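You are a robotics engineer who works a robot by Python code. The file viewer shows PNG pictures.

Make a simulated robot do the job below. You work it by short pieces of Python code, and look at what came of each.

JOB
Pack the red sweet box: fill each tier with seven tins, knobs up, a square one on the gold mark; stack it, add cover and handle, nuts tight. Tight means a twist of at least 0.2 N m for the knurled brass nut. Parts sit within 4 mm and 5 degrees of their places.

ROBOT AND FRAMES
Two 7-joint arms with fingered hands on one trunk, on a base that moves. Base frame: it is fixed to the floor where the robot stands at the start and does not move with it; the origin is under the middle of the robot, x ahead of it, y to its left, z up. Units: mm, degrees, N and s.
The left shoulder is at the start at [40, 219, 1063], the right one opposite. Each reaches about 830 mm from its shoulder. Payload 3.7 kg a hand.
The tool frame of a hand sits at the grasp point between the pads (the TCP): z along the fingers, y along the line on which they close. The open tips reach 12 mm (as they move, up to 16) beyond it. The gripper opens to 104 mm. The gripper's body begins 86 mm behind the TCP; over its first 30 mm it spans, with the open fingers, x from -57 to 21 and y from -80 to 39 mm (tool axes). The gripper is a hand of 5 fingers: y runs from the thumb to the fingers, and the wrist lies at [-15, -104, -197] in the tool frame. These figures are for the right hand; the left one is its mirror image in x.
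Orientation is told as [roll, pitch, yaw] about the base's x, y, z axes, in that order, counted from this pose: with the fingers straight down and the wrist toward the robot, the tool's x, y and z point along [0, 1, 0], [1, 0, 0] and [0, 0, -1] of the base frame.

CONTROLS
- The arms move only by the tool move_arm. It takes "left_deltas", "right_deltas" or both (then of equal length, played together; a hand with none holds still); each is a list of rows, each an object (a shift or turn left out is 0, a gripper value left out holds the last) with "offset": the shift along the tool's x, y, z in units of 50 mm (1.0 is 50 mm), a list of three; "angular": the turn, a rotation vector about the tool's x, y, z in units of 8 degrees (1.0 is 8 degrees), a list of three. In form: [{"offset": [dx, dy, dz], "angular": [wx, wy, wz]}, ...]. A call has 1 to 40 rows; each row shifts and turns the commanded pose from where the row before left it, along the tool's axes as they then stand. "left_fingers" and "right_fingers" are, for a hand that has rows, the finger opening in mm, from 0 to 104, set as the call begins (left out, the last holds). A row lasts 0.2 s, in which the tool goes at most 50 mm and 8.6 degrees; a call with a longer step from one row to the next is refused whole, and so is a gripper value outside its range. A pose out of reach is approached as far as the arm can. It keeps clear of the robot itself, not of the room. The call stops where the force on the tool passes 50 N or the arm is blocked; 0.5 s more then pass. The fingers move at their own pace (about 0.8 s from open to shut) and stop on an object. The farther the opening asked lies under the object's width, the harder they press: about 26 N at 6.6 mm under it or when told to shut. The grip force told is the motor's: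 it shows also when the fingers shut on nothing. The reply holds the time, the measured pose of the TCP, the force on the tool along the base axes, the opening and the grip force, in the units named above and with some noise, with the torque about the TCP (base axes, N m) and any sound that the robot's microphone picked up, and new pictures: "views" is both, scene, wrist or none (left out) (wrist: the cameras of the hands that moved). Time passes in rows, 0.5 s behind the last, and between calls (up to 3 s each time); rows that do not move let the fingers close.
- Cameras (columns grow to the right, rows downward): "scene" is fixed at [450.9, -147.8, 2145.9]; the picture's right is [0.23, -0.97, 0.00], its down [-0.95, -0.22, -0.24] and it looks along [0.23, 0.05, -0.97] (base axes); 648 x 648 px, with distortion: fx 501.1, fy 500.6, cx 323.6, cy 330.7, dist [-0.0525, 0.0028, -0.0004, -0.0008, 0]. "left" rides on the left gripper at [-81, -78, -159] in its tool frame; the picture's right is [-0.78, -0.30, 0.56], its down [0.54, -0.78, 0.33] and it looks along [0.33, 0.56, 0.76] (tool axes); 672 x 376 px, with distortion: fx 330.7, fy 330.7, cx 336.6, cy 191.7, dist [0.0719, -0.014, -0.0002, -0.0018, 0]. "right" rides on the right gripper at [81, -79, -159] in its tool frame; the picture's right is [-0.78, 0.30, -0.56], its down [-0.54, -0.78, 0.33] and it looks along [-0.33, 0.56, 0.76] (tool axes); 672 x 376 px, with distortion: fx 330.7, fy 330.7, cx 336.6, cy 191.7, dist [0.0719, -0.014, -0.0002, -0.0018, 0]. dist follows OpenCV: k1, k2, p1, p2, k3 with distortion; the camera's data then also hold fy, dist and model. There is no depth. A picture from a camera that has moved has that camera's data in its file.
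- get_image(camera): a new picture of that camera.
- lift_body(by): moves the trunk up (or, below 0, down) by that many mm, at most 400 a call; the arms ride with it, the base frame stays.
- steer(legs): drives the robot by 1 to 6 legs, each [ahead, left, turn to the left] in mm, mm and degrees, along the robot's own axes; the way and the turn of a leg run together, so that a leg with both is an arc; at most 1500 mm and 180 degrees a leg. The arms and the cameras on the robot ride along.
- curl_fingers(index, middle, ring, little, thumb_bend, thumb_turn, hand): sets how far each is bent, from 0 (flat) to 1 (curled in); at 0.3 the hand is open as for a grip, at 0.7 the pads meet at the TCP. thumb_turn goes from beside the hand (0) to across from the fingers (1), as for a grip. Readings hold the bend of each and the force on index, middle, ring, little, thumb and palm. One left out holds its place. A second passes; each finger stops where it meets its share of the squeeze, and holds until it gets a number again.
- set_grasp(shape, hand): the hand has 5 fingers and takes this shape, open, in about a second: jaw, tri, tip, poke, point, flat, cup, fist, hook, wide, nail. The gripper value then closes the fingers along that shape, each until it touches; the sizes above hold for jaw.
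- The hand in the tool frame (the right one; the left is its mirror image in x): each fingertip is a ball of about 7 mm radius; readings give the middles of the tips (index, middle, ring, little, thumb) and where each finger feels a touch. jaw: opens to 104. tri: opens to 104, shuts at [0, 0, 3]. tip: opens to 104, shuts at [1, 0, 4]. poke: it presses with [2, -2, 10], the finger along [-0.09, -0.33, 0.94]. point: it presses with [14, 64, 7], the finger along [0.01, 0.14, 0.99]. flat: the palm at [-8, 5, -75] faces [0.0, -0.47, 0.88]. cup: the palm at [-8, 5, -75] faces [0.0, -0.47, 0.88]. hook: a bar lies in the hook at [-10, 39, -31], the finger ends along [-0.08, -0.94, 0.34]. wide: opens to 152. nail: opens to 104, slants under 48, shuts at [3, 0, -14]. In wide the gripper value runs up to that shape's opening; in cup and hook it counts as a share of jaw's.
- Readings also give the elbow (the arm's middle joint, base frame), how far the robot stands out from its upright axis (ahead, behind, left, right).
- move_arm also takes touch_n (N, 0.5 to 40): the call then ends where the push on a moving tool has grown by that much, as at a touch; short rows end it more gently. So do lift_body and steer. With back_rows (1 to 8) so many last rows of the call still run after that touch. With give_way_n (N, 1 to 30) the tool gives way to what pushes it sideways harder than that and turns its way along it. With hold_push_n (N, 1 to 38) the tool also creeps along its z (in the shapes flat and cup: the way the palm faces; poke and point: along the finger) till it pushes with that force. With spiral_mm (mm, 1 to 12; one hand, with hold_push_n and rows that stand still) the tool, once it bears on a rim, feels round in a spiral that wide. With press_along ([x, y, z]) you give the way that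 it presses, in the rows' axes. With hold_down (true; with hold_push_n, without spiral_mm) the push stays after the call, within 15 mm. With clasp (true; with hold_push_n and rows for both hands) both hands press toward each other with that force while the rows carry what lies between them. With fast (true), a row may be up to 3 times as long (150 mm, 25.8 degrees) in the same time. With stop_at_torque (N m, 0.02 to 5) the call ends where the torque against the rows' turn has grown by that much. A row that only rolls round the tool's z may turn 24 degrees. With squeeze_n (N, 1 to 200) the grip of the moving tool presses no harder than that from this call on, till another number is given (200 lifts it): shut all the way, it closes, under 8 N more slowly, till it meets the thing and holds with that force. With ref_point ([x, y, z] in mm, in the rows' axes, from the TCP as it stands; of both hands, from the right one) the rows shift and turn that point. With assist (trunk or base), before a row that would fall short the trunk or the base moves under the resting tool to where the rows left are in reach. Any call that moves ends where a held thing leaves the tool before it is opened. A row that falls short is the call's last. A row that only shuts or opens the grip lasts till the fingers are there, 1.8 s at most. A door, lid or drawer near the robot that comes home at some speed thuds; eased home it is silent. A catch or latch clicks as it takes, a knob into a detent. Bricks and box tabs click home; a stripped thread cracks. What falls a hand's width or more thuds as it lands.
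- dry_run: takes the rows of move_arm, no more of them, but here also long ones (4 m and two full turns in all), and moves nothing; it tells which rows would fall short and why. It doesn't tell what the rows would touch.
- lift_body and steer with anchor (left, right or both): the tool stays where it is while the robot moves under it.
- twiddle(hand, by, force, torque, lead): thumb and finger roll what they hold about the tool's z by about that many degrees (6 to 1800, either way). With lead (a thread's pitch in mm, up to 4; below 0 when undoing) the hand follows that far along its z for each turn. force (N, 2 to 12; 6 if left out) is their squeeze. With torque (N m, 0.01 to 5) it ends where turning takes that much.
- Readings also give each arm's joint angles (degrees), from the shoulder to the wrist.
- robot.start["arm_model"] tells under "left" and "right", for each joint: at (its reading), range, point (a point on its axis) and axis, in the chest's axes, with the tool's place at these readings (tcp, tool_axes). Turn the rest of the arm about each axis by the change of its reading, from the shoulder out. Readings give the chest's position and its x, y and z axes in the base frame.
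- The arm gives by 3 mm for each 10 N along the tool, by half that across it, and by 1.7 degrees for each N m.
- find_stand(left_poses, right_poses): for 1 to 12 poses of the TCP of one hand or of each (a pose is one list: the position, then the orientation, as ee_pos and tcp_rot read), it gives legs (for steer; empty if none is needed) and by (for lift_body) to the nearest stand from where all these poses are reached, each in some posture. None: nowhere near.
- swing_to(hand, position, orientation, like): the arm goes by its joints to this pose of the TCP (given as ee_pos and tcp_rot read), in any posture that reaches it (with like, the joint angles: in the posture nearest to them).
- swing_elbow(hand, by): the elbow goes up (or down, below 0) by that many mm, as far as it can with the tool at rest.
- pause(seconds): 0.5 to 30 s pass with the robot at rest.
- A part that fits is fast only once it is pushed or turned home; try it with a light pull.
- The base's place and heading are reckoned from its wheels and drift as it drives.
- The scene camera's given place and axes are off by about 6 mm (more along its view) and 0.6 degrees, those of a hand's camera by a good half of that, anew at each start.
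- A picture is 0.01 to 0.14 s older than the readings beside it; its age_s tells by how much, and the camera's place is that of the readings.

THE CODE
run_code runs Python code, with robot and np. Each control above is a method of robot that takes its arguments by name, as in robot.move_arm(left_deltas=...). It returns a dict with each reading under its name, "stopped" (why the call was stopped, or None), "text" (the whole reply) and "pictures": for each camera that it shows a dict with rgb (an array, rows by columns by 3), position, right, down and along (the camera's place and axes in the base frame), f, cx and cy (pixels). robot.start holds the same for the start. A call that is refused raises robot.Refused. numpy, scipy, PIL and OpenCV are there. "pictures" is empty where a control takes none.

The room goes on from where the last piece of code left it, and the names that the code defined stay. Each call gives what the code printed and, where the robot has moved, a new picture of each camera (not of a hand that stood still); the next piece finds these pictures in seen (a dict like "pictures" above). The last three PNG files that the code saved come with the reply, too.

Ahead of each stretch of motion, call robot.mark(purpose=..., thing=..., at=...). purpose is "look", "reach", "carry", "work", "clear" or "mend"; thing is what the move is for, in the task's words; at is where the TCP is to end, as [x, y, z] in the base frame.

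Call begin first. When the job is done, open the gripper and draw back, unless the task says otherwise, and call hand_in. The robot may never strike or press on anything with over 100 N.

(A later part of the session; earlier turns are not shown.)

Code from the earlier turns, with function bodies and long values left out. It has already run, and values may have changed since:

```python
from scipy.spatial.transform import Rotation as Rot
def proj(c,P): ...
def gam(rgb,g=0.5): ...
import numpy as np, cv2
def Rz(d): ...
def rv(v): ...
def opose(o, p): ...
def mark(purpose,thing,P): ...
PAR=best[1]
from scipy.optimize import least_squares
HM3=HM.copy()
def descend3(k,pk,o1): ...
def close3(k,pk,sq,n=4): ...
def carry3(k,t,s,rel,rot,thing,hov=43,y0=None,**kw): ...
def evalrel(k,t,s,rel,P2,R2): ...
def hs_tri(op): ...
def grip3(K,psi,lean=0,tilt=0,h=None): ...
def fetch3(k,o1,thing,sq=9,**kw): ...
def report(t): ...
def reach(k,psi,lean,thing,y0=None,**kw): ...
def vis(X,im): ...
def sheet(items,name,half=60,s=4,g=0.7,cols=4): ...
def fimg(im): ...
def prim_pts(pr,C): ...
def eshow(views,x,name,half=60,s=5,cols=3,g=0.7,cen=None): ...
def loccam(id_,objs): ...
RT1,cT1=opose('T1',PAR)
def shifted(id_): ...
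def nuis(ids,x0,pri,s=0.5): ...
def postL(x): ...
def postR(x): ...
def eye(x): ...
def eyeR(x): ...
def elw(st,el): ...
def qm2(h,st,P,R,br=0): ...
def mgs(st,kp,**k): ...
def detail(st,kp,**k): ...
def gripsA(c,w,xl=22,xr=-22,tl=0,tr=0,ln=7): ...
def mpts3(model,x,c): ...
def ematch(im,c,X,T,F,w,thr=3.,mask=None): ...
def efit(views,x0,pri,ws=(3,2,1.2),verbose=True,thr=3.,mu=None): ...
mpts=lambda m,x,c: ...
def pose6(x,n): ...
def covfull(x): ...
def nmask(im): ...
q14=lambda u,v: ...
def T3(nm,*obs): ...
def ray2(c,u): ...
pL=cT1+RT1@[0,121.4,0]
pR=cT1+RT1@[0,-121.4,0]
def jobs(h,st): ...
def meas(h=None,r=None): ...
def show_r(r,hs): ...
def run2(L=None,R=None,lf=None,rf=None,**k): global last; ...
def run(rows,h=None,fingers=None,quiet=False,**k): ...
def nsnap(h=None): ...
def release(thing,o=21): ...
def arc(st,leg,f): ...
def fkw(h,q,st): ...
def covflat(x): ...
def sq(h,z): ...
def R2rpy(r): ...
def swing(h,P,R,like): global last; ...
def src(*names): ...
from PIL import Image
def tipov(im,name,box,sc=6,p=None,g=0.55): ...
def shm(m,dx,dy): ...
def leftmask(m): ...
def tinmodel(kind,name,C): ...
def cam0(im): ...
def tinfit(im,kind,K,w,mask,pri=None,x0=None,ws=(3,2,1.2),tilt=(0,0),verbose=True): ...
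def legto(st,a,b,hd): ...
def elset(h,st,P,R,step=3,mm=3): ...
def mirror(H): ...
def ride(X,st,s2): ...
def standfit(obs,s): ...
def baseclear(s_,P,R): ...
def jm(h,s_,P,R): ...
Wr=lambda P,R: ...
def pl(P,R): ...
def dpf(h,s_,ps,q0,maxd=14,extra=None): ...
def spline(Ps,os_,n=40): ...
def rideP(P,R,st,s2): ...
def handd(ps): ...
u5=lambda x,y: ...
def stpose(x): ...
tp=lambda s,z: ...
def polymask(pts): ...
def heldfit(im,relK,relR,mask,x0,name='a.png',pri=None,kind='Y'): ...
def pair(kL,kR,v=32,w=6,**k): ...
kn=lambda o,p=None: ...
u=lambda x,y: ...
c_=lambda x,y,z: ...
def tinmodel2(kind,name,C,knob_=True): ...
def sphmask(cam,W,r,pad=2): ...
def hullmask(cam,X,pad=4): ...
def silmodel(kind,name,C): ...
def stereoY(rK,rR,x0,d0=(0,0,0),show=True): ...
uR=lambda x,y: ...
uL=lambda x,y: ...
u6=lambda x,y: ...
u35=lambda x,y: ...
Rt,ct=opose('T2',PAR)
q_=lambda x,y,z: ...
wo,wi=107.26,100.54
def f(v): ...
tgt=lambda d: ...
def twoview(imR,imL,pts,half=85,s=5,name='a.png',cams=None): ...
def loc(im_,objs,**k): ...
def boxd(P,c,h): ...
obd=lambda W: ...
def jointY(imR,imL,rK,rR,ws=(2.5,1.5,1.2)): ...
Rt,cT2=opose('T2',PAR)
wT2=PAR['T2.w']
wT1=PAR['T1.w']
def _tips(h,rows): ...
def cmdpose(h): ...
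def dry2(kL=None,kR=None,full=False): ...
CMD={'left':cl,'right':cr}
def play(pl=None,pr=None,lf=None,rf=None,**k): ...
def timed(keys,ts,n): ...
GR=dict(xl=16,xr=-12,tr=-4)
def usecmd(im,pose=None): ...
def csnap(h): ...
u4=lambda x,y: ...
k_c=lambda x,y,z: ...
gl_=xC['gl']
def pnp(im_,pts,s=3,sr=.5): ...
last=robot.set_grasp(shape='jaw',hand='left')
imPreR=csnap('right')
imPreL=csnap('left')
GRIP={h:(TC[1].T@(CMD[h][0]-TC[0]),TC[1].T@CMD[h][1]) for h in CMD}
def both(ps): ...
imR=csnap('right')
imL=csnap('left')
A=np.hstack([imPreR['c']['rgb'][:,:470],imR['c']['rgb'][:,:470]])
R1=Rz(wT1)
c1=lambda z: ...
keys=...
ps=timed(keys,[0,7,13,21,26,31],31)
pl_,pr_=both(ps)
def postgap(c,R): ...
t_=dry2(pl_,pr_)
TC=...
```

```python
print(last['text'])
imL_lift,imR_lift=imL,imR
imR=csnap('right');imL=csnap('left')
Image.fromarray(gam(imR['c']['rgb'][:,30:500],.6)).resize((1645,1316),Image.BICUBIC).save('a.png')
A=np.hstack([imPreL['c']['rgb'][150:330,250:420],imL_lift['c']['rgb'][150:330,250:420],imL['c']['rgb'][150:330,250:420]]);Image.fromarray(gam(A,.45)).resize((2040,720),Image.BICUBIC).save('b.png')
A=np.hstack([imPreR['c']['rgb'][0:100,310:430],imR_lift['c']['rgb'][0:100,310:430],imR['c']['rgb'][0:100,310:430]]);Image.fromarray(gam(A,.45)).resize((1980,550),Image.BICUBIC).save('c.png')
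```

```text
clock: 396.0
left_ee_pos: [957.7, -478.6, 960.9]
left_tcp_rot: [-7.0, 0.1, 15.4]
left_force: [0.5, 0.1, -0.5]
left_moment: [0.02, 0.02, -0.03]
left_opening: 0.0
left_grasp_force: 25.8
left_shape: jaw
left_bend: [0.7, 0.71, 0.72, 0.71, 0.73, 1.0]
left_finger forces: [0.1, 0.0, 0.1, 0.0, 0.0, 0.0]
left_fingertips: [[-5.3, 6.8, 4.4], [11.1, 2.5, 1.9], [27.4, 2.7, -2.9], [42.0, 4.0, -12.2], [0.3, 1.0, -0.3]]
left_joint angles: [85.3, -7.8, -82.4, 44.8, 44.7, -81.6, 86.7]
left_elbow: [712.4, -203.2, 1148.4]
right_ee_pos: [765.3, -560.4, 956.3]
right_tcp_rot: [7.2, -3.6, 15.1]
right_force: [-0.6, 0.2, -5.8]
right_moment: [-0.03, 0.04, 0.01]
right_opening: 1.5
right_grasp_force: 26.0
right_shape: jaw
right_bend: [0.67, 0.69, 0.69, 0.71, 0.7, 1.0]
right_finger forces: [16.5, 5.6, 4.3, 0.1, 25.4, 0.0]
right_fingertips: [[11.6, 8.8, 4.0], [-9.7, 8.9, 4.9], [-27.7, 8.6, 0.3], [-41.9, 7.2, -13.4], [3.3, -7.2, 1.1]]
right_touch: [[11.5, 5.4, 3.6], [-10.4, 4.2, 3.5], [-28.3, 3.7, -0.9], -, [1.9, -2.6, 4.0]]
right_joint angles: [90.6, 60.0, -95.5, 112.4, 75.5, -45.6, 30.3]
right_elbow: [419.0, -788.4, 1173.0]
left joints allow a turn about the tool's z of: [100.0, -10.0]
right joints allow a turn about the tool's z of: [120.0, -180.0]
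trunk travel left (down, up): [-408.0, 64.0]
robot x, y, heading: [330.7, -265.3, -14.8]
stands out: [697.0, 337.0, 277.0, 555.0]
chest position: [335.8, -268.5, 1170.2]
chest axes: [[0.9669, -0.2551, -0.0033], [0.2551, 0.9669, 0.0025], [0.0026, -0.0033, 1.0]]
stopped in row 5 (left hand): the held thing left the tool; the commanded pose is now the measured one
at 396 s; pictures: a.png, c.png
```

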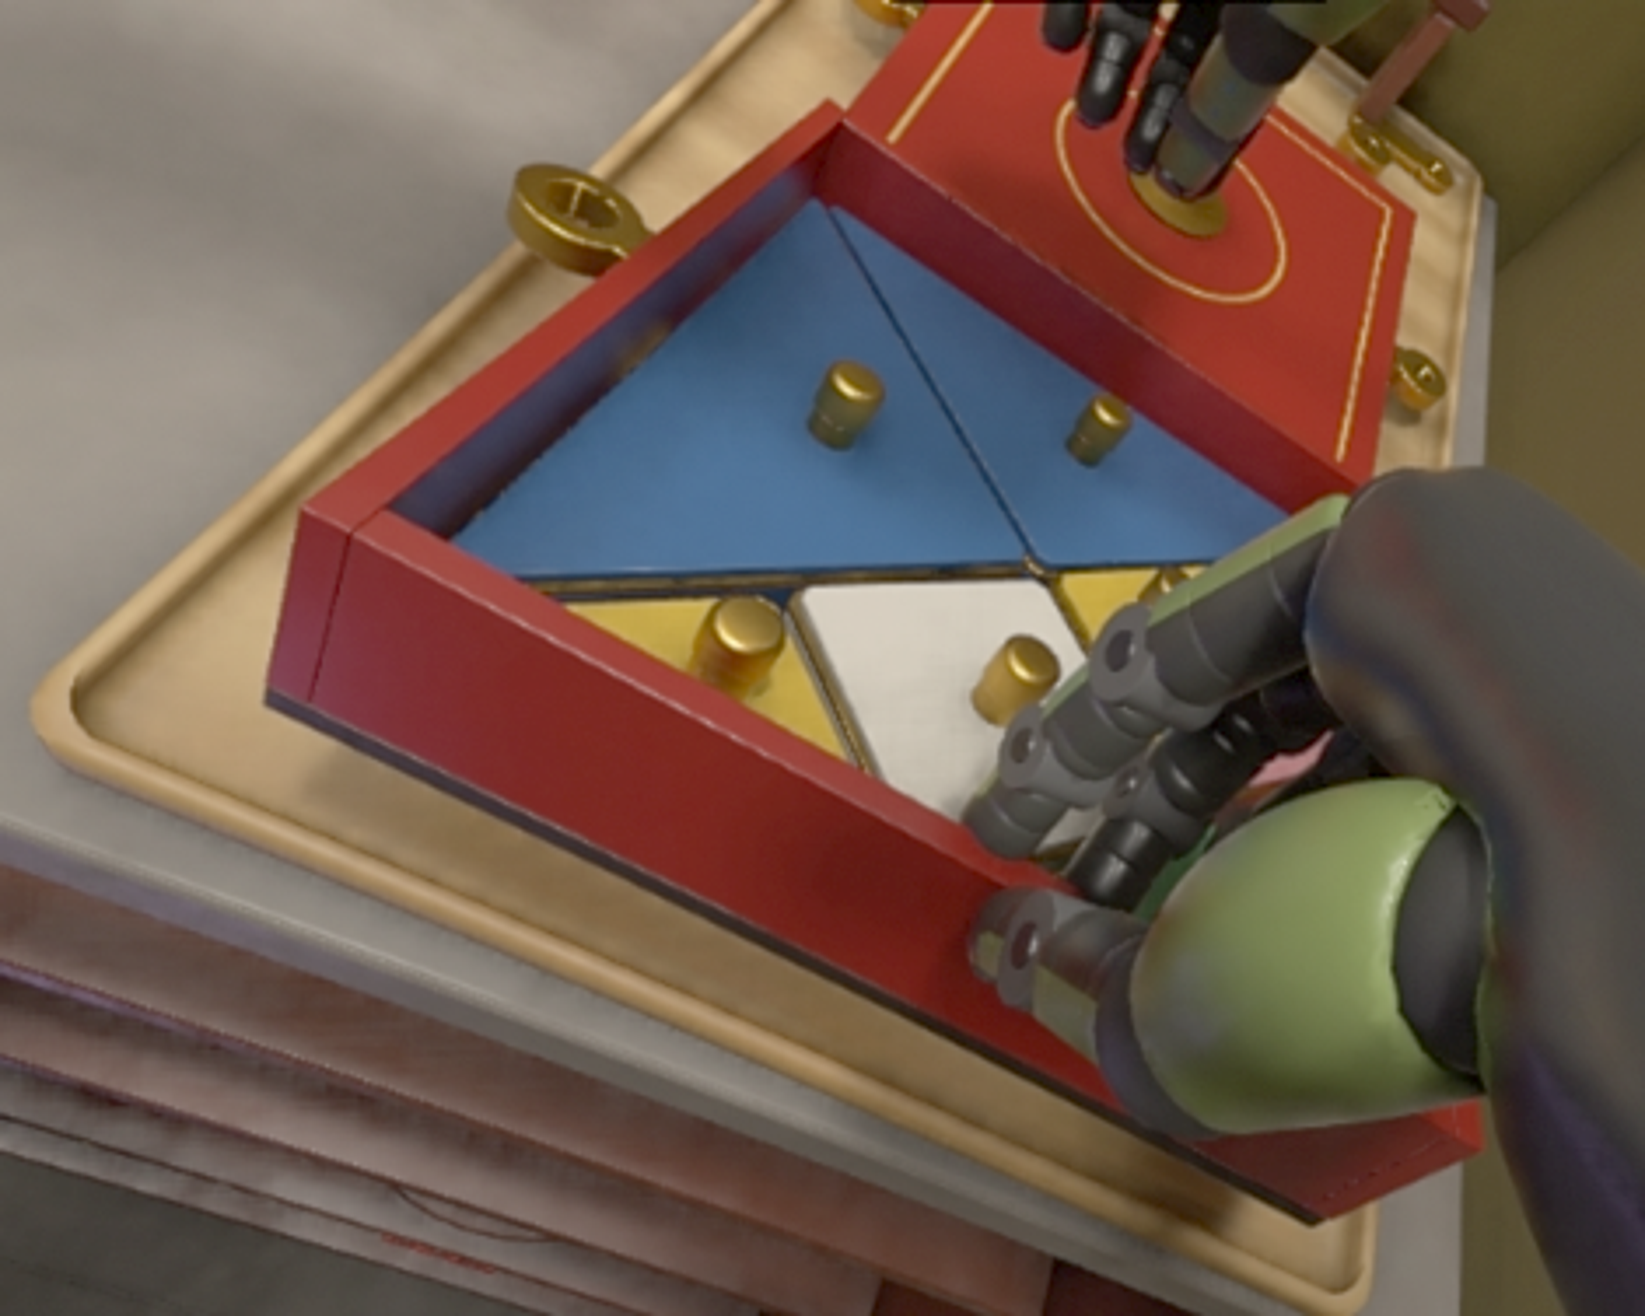

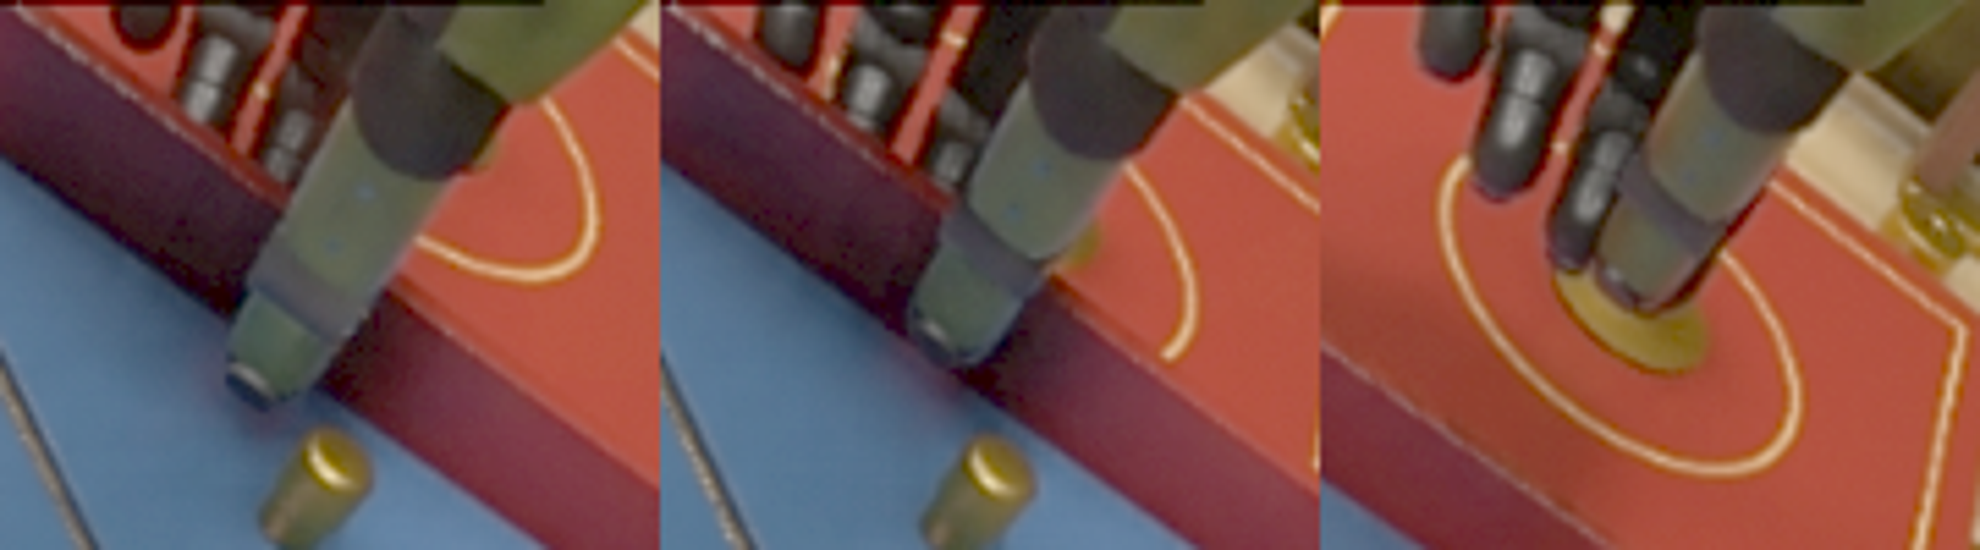

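```python
u3=lambda x,y:np.array([30+x/3.5-.5,y/3.5-.5]);cR=cam0(imR);cL=cam0(imL)
lk=lambda o:Rt.T@(kn(o)-ct)
Rt,ct=opose('T2',PAR)
obsT=[(cR,[-wo,wo,0],u3(300,510)),(cR,[-wo,wo,-47],u3(264,702)),(cR,[wo,wo,0],u3(830,99)),(cR,[-wo,-wo,-47],u3(1322,1224)),(cR,[-wo,-wo,0],u3(1482,1146)),(cR,[0,121.6,-4],u3(577,200)),(cL,[wo,-wo,0],np.array([555,174.])),(cL,[wo,wo,0],np.array([268,311.]))]
def f(v):
    x=v-10;R=rv([x[4],x[5],0])@Rz(x[3]);return np.concatenate([proj(c,(x[:3]+R@X)[None])[0]-uv for c,X,uv in obsT])
r=least_squares(f,np.array([670,-750,935,-1,0,13.])+10,diff_step=1e-5);x=r.x-10;print(x,r.fun.round(1));Rn=rv([x[4],x[5],0])@Rz(x[3]);cn=x[:3]
for nm,X in(('far bottom L',[wo,wo,-47]),('far bottom R',[wo,-wo,-47]),('near bottom L',[-wo,wo,-47]),('near bottom R',[-wo,-wo,-47])): print(nm,cn+Rn@X)
P,R=CMD['right'];print('tips in tier frame',[(Rn.T@(P+R@t-cn)).round(1).tolist() for t in np.array(last['right_fingertips'])])
for nm,o,uv in(('B1','B1_p',u3(857,383)),('B3','B3_p',u3(1108,412)),('W','W2_p',u3(1030,660)),('Y1','Y1_p',u3(748,624))): print(nm,proj(cR,(cn+Rn@lk(o))[None])[0]-uv)
print('cover',proj(cL,np.array([k_c(gl_,-gl_,0),k_c(-gl_,-gl_,0)])))
Image.fromarray(gam(imL['c']['rgb'][0:376,200:672],0.65)).resize((1416,1128),Image.BICUBIC).save('a.png')
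```

```text
[ 671.3 -746.1  934.8   -2.5    0.1   12.1] [ 0.  -1.7 -0.6  0.5 -0.6  0.5 -1.9  1.1  1.1  0.6  1.9  2.7 -1.  -1.3 -1.5  0.1]
far bottom L [ 770.8 -643.5  865.7]
far bottom R [ 761.6 -857.8  867.1]
near bottom L [ 561.2 -634.2  910.7]
near bottom R [ 552.  -848.5  912.1]
tips in tier frame [[-96.9, -1.9, -0.4], [-95.5, -22.9, -3.8], [-96.0, -41.3, -1.7], [-100.3, -57.2, 9.2], [-112.7, -10.8, -3.0]]
B1 [0.8 2.5]
B3 [2.3 1.1]
W [1.3 1.7]
Y1 [1.7 0.8]
cover [[400.7  37.7]
 [504.5 174.1]]
at 396 s; pictures: a.png
```

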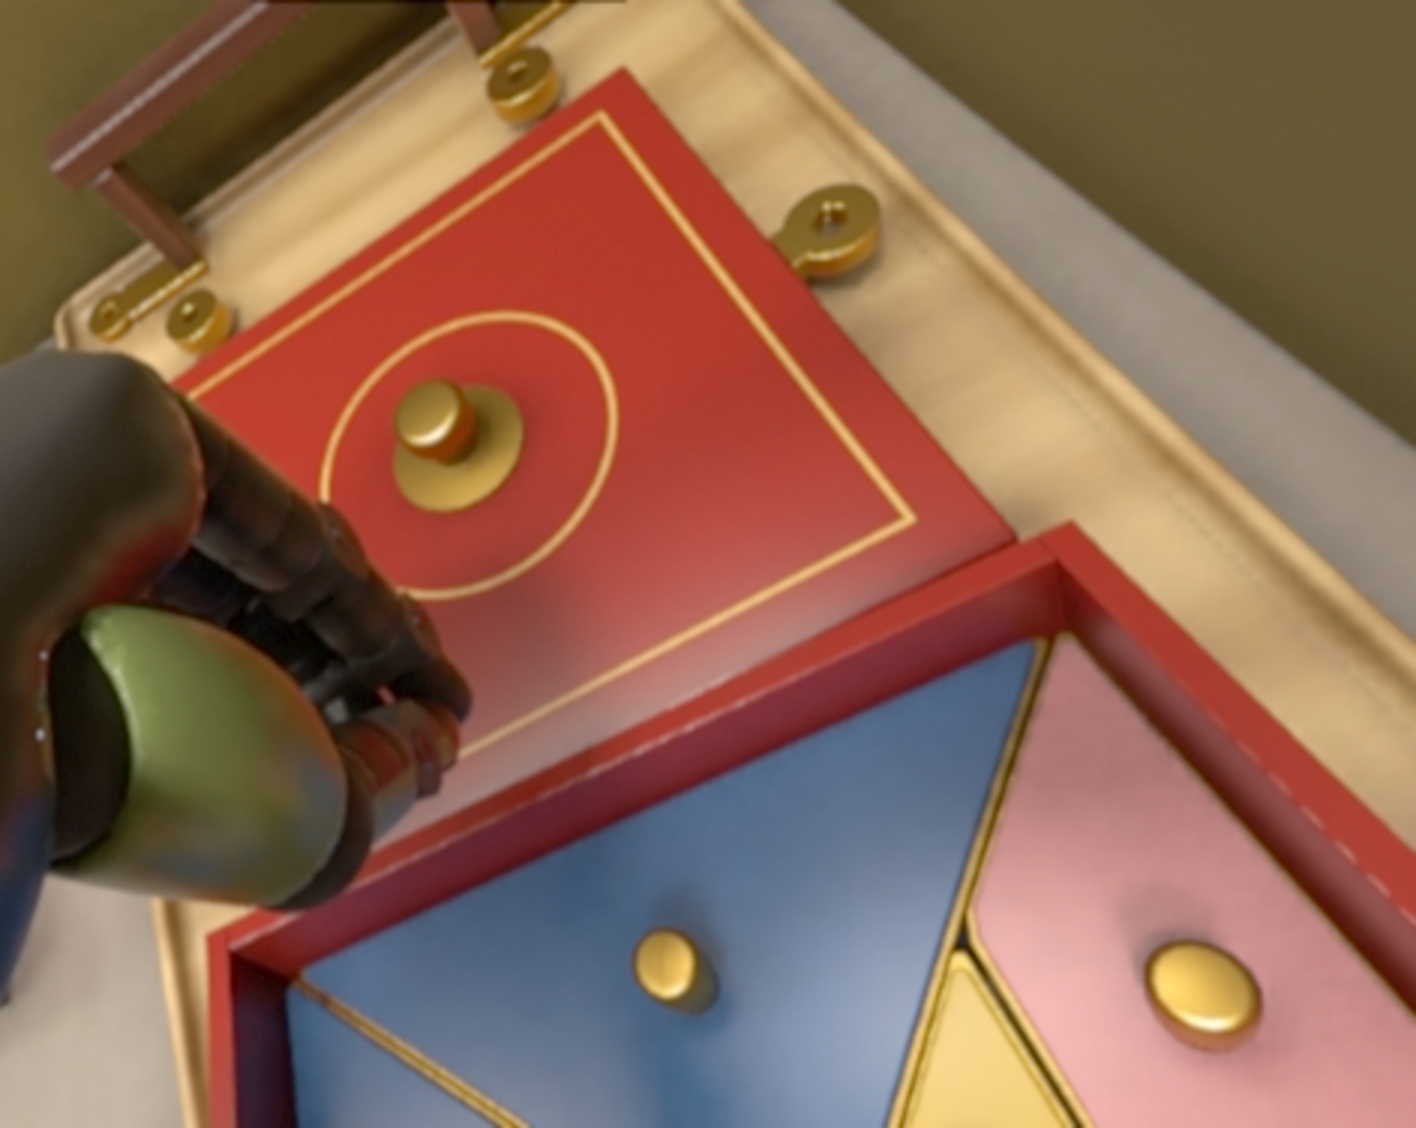

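```python
def tiermodel(n,bottom=True):
    def m(x):
        R,t=pose6(x,n);L=lambda A,B,k=30:('l',R,t,A,B,k)
        pr=[L((-wo,wo-4,0),(-wo,-wo+4,0)),L((-wi,wi-4,0),(-wi,-wi+4,0)),L((-wo+4,wo,0),(wo-4,wo,0)),L((-wi+4,wi,0),(wi-4,wi,0)),L((wi,wi-4,0),(wi,-wi+4,0)),L((-wo,wo,-3),(-wo,wo,-43),12),L((-wo,wo-4,x['zb']),(-wo,-wo+4,x['zb'])),L((-wo,-wo,-3),(-wo,-wo,-43),10)]
        return pr+[('c',R,t+R@[0,121.6,0],-4,12.6,100,200),('c',R,t+R@[0,121.6,0],-12,12.6,-70,20)]
    return m
mJ2=polymask([(305,240),(325,205),(350,172),(412,138),(450,130),(672,280),(672,376),(460,376),(455,315),(390,327),(350,322),(305,282)])
def fitT(im_,c,R,mask=mJ2,ws=(4,2.5,1.5),name=None,cam=None):
    w=np.degrees(np.arctan2(R[1,0],R[0,0]));v=np.degrees(Rot.from_matrix(R@Rz(w).T).as_rotvec());x={'Ta':c[0],'Tb':c[1],'Tz':c[2],'Tw':w,'Trx':v[0],'Try':v[1],'zb':-47.}
    V=[(im_,cam or cam0(im_),tiermodel('T'),mask)];x=efit(V,x,dict(Ta=4,Tb=4,Tz=4,Tw=2,Trx=2,Try=2,zb=.3),ws=ws)
    if name: eshow(V,x,name,200,3.5,1,0.6)
    R,c=pose6(x,'T');return c,R
for nm,im_,c,R in(('before',imPreR,cT2,Rz(wT2)),('lifted',imR_lift,cT2+[0,0,25],Rz(wT2)),('now',imR,cn,Rn)):
    c,R=fitT(im_,c,R,name='a.png');P,Rh=meas('right',im_['r']);print(nm,'tips in tier frame',[(R.T@(P+Rh@t-c)).round(1).tolist() for t in np.array(im_['r']['right_fingertips'])])
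cn,Rn=c,R
```

```text
n [157] res 0.30 Ta=668.13(0.09) Tb=-752.75(0.06) Tz=913.74(0.13) Tw=-1.37(0.05) Trx=-0.08(0.07) Try=-0.37(0.06) zb=-46.89(0.19)
before tips in tier frame [[-86.0, -6.0, -9.0], [-86.3, -22.5, -11.7], [-85.1, -40.2, -10.3], [-85.6, -55.5, 1.0], [-125.0, -11.2, -11.3]]
n [162] res 0.32 Ta=667.01(0.08) Tb=-753.18(0.06) Tz=938.60(0.13) Tw=-1.69(0.05) Trx=0.11(0.07) Try=-0.40(0.06) zb=-47.03(0.19)
lifted tips in tier frame [[-96.0, -5.5, -8.4], [-95.8, -21.8, -11.0], [-95.3, -39.7, -10.1], [-95.7, -56.3, 0.0], [-112.1, -12.3, -10.5]]
n [191] res 0.28 Ta=670.94(0.08) Tb=-746.16(0.05) Tz=934.66(0.11) Tw=-2.36(0.04) Trx=0.51(0.06) Try=11.94(0.04) zb=-46.73(0.13)
now tips in tier frame [[-96.6, -1.6, 0.1], [-95.3, -22.6, -3.2], [-95.9, -41.0, -0.9], [-100.2, -56.8, 10.1], [-112.4, -10.4, -2.4]]
at 396 s; pictures: a.png
```

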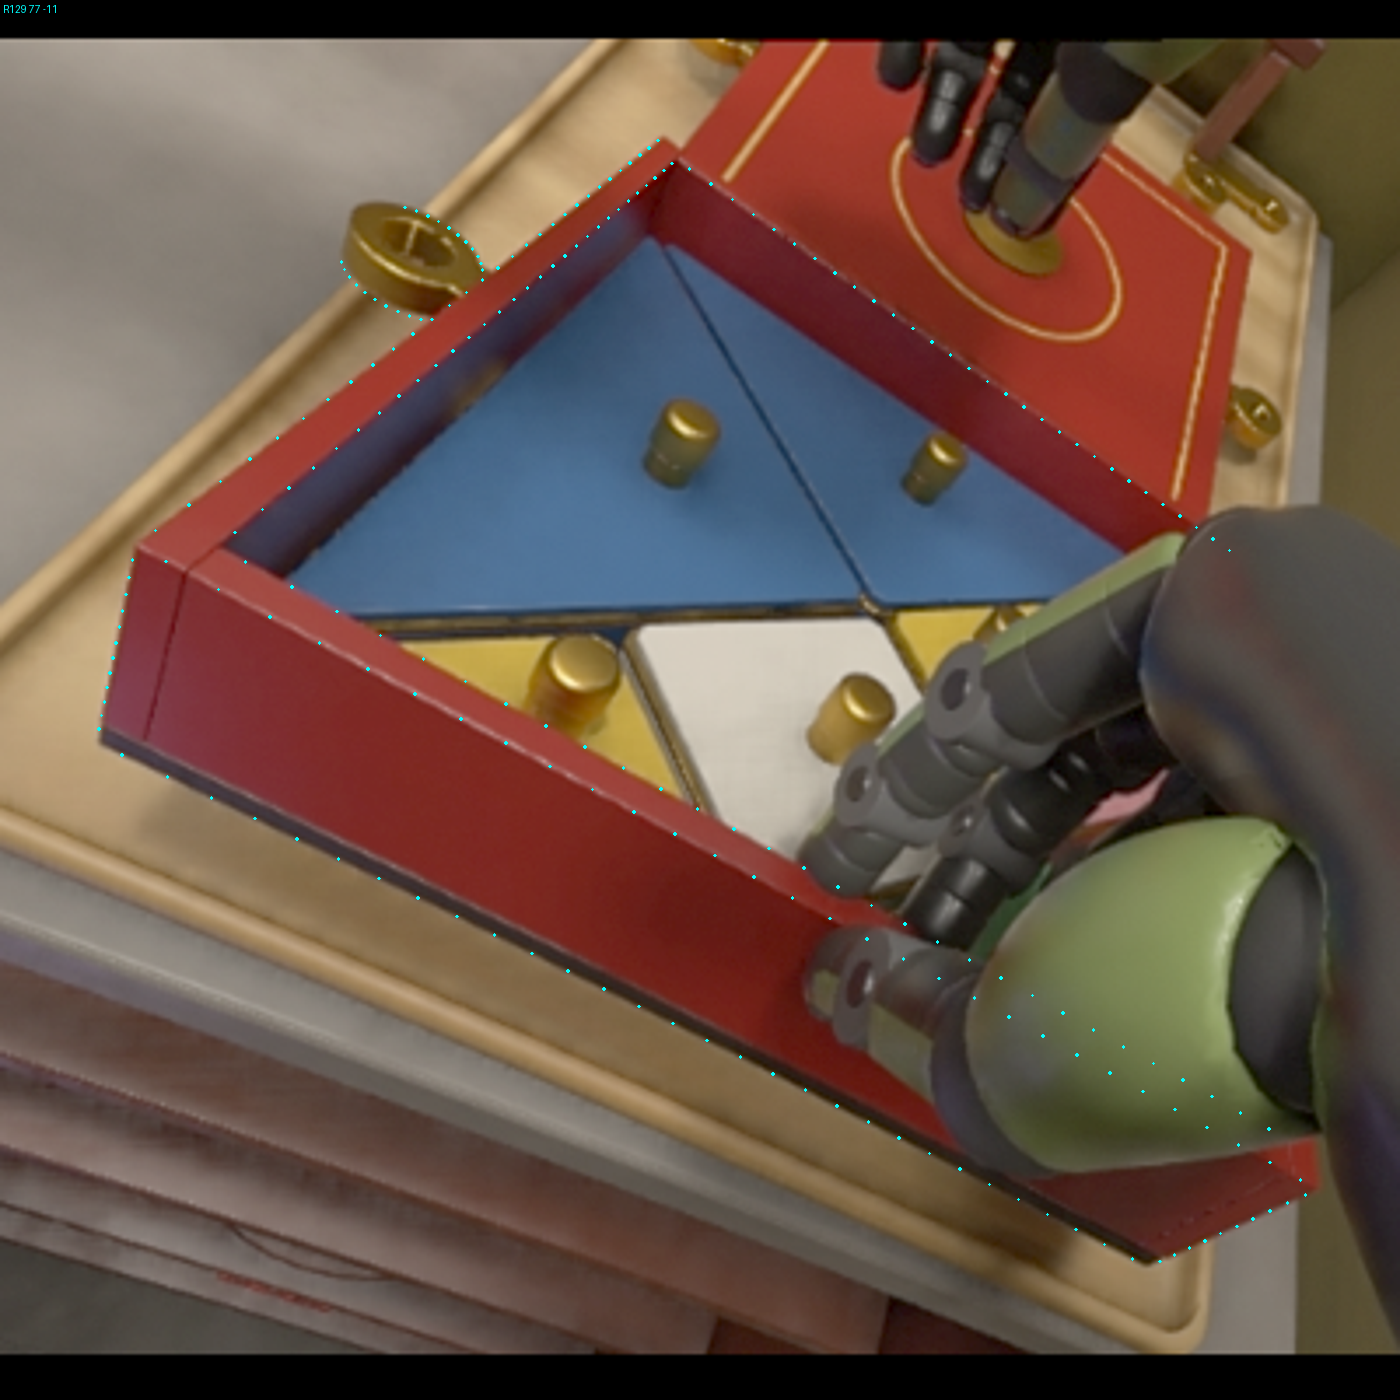

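```python
P,R=CMD['right'];pv=np.array([0,.7,3.5]);g_=Rn.T@(P+R@pv-cn);cf=np.array([cT2[0]+1,-748.5,cT2[2]]);Pf=cf+Rz(-1.4)@g_-R@pv;print(g_,Pf-P)
ps=timed([(P,R),(np.r_[P[:2]+(Pf-P)[:2]*0.85,P[2]-26],R),(Pf+[0,0,3],R),(Pf+[0,0,-3],R)],[0,8,13,17],17)
mark('mend','upper tier: lay it flat on the tray again',Pf);play(None,ps,touch_n=5)
print(last.get('right_touch'));imR=csnap('right')
c,R_=fitT(imR,cf,Rz(-1.4),name='a.png');P,Rh=CMD['right'];print('tips in tier frame',[(R_.T@(P+Rh@t-c)).round(1).tolist() for t in np.array(last['right_fingertips'])])
```

```text
[-104.   -13.3   -2.9] [ -4.6  -4.  -42.5]
R t=400.0 P [ 562.4 -759.3  914.5] ylt [-0.7  7.  -3.9] F [-1.7, -0.2, -1.7] M [-0.05, -0.02, 0.08] open 3.1 grip 26.3 [11.2, 6.6, 3.7, 0.0, 23.5, 0.1] q [85, 60, -97, 111, 70, -41, 30] elb [ 166. -873. 1150.]
  STOP: stopped in row 17 (right hand): the force on the tool changed by as much as was asked; the commanded pose now lies on the row's line, as far along as the tool got
    right meas-cmd [ 0.  -0.   0.6] cmd-goal [-0.2  0.3  2.6]
[[4.6, 2.5, 3.3], [-9.7, 3.2, 3.1], [-26.4, 3.2, 0.2], None, [1.8, -4.0, 2.6]]
n [173] res 0.30 Ta=666.40(0.08) Tb=-749.93(0.06) Tz=912.63(0.13) Tw=-1.98(0.05) Trx=0.11(0.07) Try=0.22(0.05) zb=-46.86(0.19)
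tips in tier frame [[-95.9, -7.6, -0.8], [-95.1, -22.3, -2.7], [-94.6, -39.2, -1.7], [-96.6, -56.1, 9.6], [-111.1, -11.4, -3.1]]
at 400 s; pictures: scene, right, a.png
```

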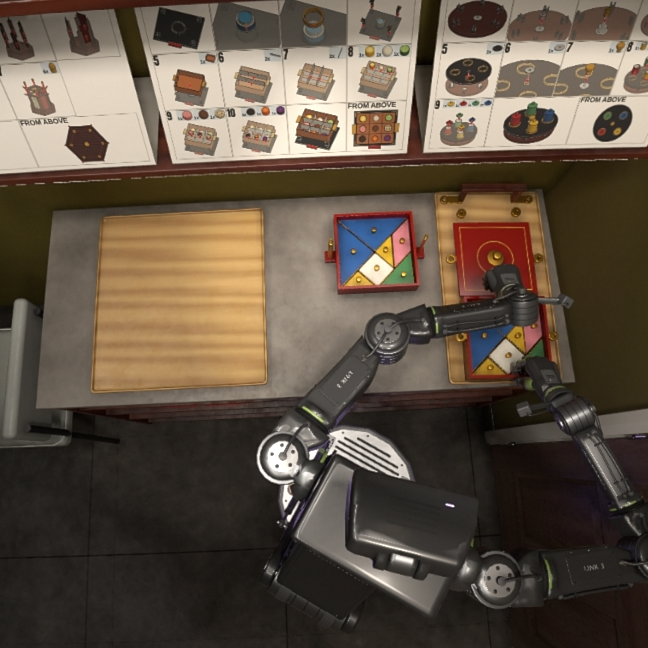

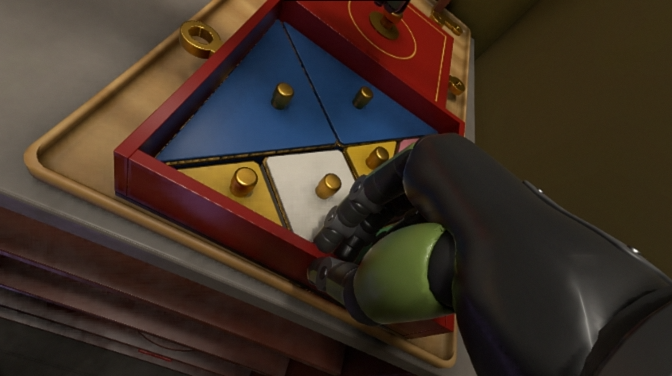

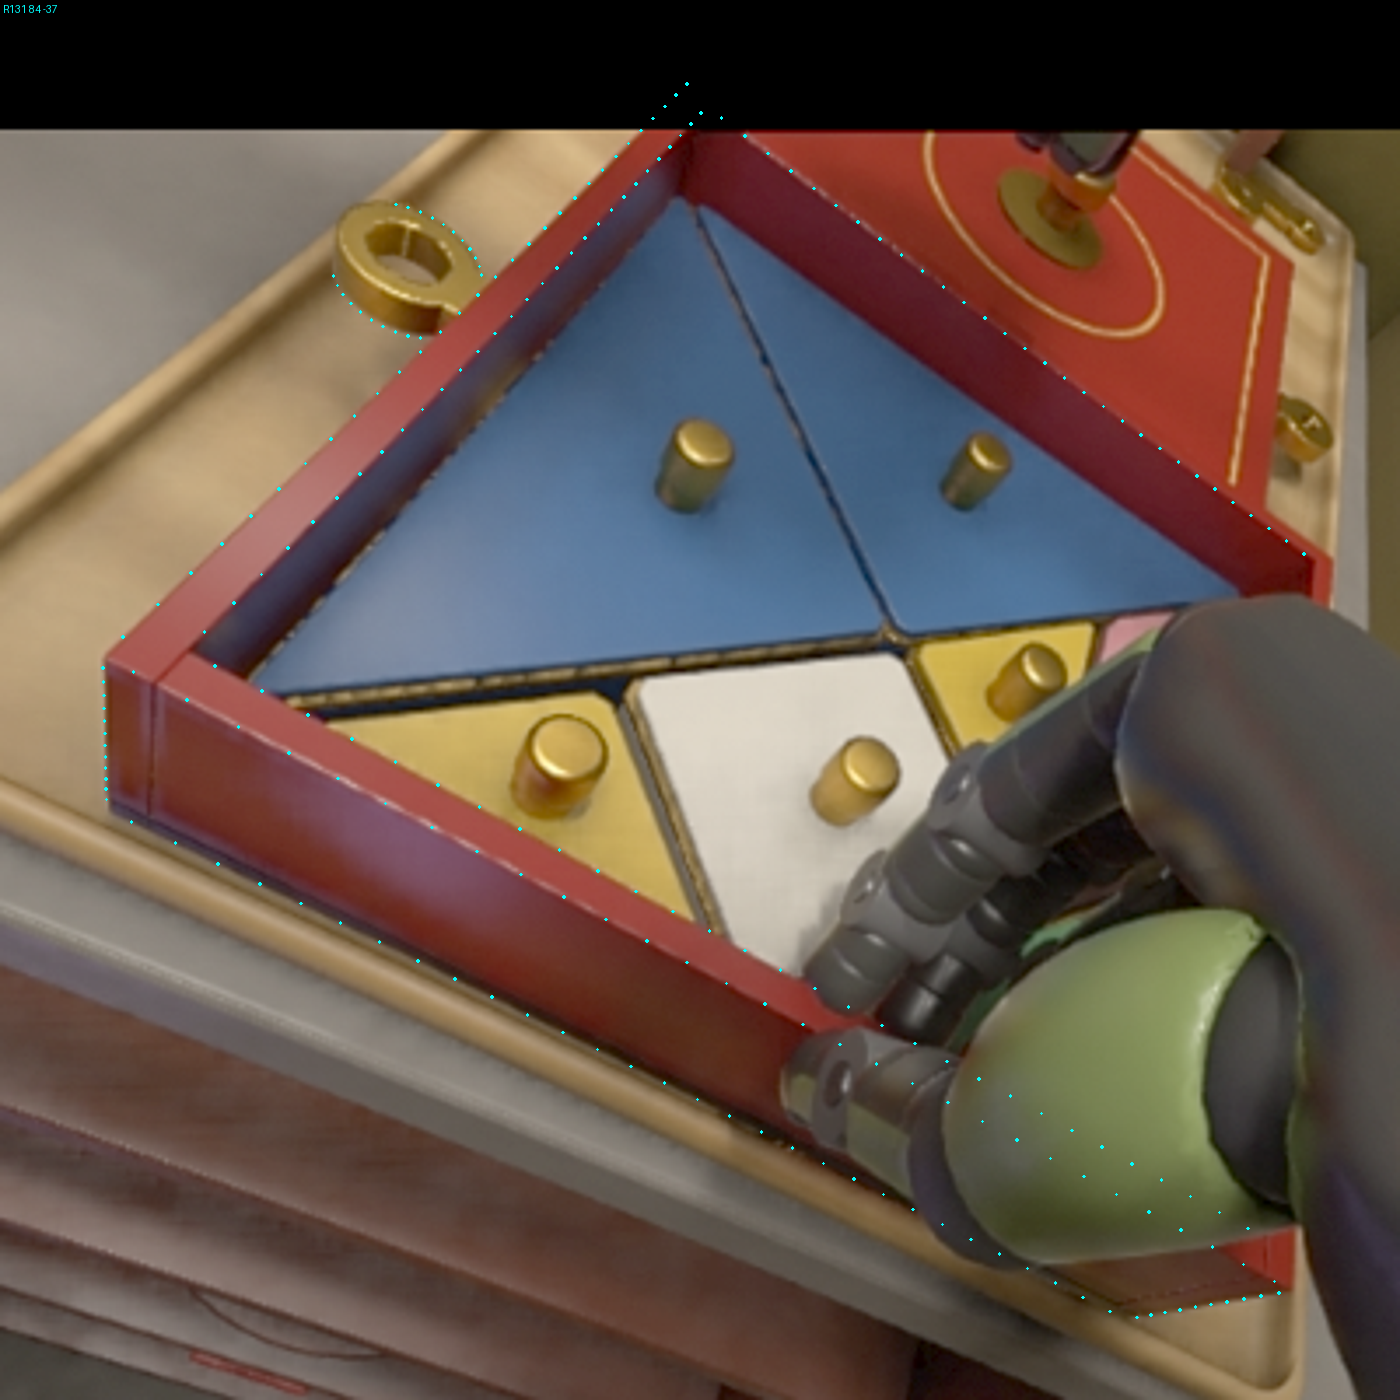

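```python
P,R=CMD['right'];ps=[(P+[0,0,-i],R) for i in range(8)];ps+=[ps[-1]]*2
mark('mend','upper tier: re-seat the grip on the near wall',ps[-1][0]);play(None,ps)
print(last.get('right_touch'),last['right_fingertips']);imR=csnap('right')
c,R_=fitT(imR,c,R_,ws=(6,3,1.5));P,Rh=CMD['right'];print('tips in tier frame',[(R_.T@(P+Rh@t-c)).round(1).tolist() for t in np.array(last['right_fingertips'])])
```

```text
R t=401.8 P [ 563.2 -760.1  913.6] ylt [-0.7  7.1 -4.2] F [-1.48, -0.48, 8.49] M [-0.06, 0.02, 0.09] open 3.6 grip 25.9 [12.1, 7.3, 4.4, 0.1, 25.6, 0.0] q [85, 60, -97, 111, 70, -40, 30] elb [ 166. -875. 1154.]
    right meas-cmd [ 0.9 -0.8  6.7] cmd-goal [0. 0. 0.]
[[5.3, 2.8, 3.1], [-10.2, 3.2, 2.0], [-26.8, 2.4, 0.0], None, [1.2, -3.6, 3.0]] [[4.9, 7.7, 2.8], [-9.9, 8.2, 3.0], [-27.0, 7.9, 0.8], [-41.9, 7.2, -13.4], [1.2, -7.7, 3.7]]
n [135] res 0.52 Ta=663.47(0.15) Tb=-752.63(0.10) Tz=911.55(0.25) Tw=-2.26(0.06) Trx=1.21(0.11) Try=-0.53(0.09) zb=-46.92(0.23)
tips in tier frame [[-93.1, -5.4, -5.4], [-92.2, -20.1, -7.1], [-92.3, -37.4, -6.7], [-93.4, -53.7, 5.8], [-108.3, -9.3, -7.5]]
at 402 s; pictures: scene
```

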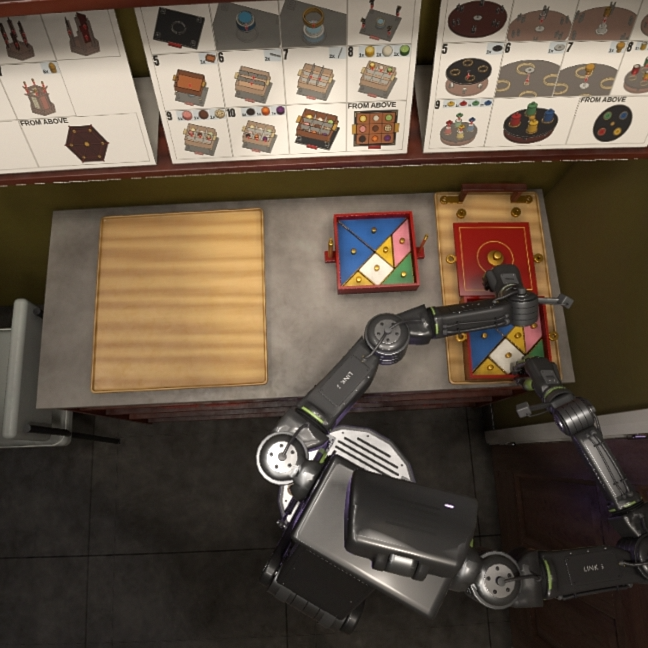

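```python
P,R=CMD['right'];ps=[(P+[0,0,-i],R) for i in range(8)];ps+=[ps[-1]]*2
play(None,ps)
print(last.get('right_touch'),last['right_fingertips'],last['chest position'],last['trunk travel left (down, up)']);imR=nsnap('right')
c,R_=fitT(imR,np.array([666.4,-749.9,912.6]),Rz(-2),ws=(6,3,1.5),name='a.png');P,Rh=meas('right');print('tips in tier frame',[(R_.T@(P+Rh@t-c)).round(1).tolist() for t in np.array(last['right_fingertips'])])
```

```text
R t=403.7 P [ 562.8 -759.2  911.5] ylt [-0.6  7.1 -4.5] F [-5.79, -1.82, 18.92] M [-0.03, 0.05, 0.16] open 3.5 grip 25.7 [12.0, 7.7, 4.0, 0.1, 30.1, 0.0] q [84, 60, -97, 111, 70, -40, 30] elb [ 165. -874. 1151.]
    right meas-cmd [ 0.4  0.1 11.6] cmd-goal [0. 0. 0.]
[[5.0, 4.6, 3.1], [-10.0, 4.4, 1.8], [-26.1, 3.3, -0.4], None, [0.6, -2.9, 3.1]] [[4.9, 7.7, 2.8], [-9.9, 8.2, 3.0], [-27.0, 8.2, 0.7], [-41.9, 7.2, -13.4], [1.2, -7.7, 3.7]] [331.2, -266.7, 1170.5] [-408.0, 64.0]
n [174] res 0.33 Ta=667.32(0.09) Tb=-750.47(0.06) Tz=913.05(0.13) Tw=-1.91(0.05) Trx=0.10(0.07) Try=-0.04(0.05) zb=-46.91(0.19)
tips in tier frame [[-96.4, -6.9, -3.0], [-95.6, -21.6, -5.0], [-95.4, -38.8, -4.8], [-97.1, -55.3, 7.3], [-111.6, -10.7, -5.6]]
at 404 s; pictures: scene, a.png
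```

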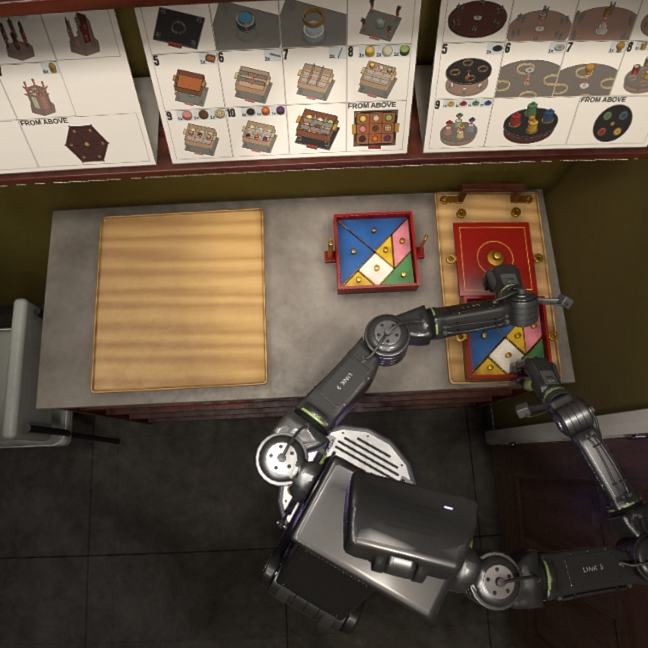

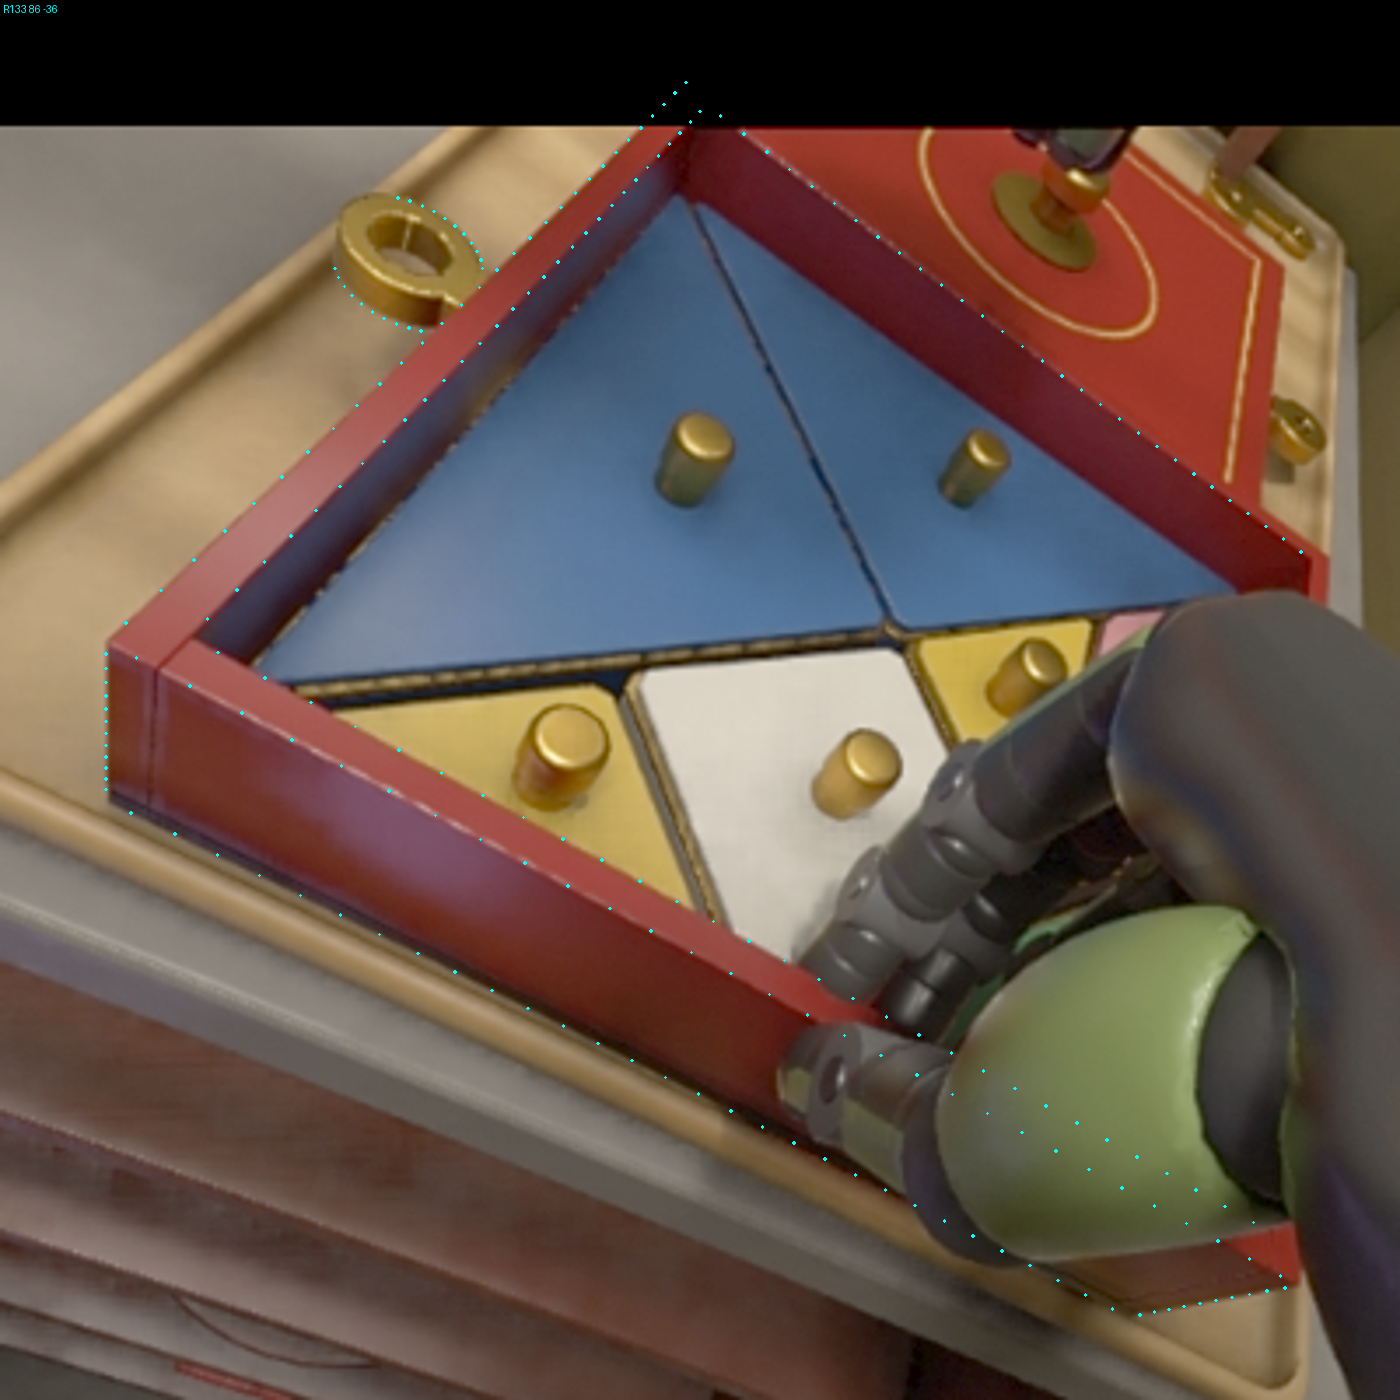

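```python
P,R=CMD['right'];play(None,timed([(P,R),(P+[0,0,11.5],R)],[0,4],4))
cT2n=np.array([666.3,-750.1,913.8]);wT2n=-1.85;g=gripsA(cT2n+[0,0,-0.7],wT2n,**GR);gl,gr=g['left'],g['right'];cl,cr=CMD['left'],CMD['right']
pl_=timed([cl,(gl[0]+[0,0,40],gl[1]),(gl[0]+[0,0,14],gl[1]),gl],[0,4,7,10],10);pr_=timed([cr,cr,gr],[0,5,10],10)
mark('mend','upper tier: grip both walls anew',gl[0]);play(pl_,pr_,lf=22,rf=22)
imR=csnap('right');imL=csnap('left');c,R_=fitT(imR,cT2n,Rz(wT2n),mask=HM3)
print(last['left_fingertips'],last['right_fingertips'])
```

```text
R t=405.0 P [ 560.6 -759.2  913. ] ylt [-0.7  7.2 -3.9] F [-0.9, -0.8, 0.7] M [-0.03, 0.04, 0.14] open 3.1 grip 26.4 [11.3, 7.1, 3.9, 0.1, 23.9, 0.0] q [84, 60, -96, 112, 70, -41, 30] elb [ 166. -875. 1154.]
    right meas-cmd [-1.8  0.1  1.6] cmd-goal [0. 0. 0.]
L t=407.6 P [ 771.2 -736.9  904.9] ylt [-1.8 -7.   0.2] F [-0.3, -0.4, 0.1] M [0.01, -0.03, 0.0] open 21.3 grip 0.1 [0.0, 0.1, 0.1, 0.0, 0.1, 0.0] q [80, -10, -84, 42, 41, -77, 88] elb [ 608. -405. 1119.]
R t=407.6 P [ 560.2 -758.4  906.4] ylt [-1.7  7.  -3.9] F [0.5, 0.7, 1.3] M [-0.04, 0.0, 0.03] open 22.8 grip 0.1 [0.0, 0.0, 0.0, 0.1, 0.0, 0.0] q [83, 60, -96, 112, 67, -40, 33] elb [ 165. -873. 1148.]
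    left meas-cmd [ 0.5  0.6 -0.2] cmd-goal [0. 0. 0.]
    right meas-cmd [-1.9  0.3  1.3] cmd-goal [0. 0. 0.]
n [147] res 0.30 Ta=667.68(0.19) Tb=-750.64(0.10) Tz=913.41(0.25) Tw=-2.02(0.06) Trx=0.21(0.07) Try=-0.38(0.09) zb=-47.04(0.25)
[[-5.3, 17.7, 4.4], [10.1, 18.4, 3.7], [26.9, 18.2, 0.0], [43.3, 20.3, -12.7], [0.5, -18.5, 3.5]] [[6.4, 17.5, 4.0], [-11.3, 18.2, 3.3], [-26.4, 18.9, -0.1], [-42.2, 19.8, -11.4], [0.6, -19.2, 3.4]]
at 408 s; pictures: scene, right, left
```

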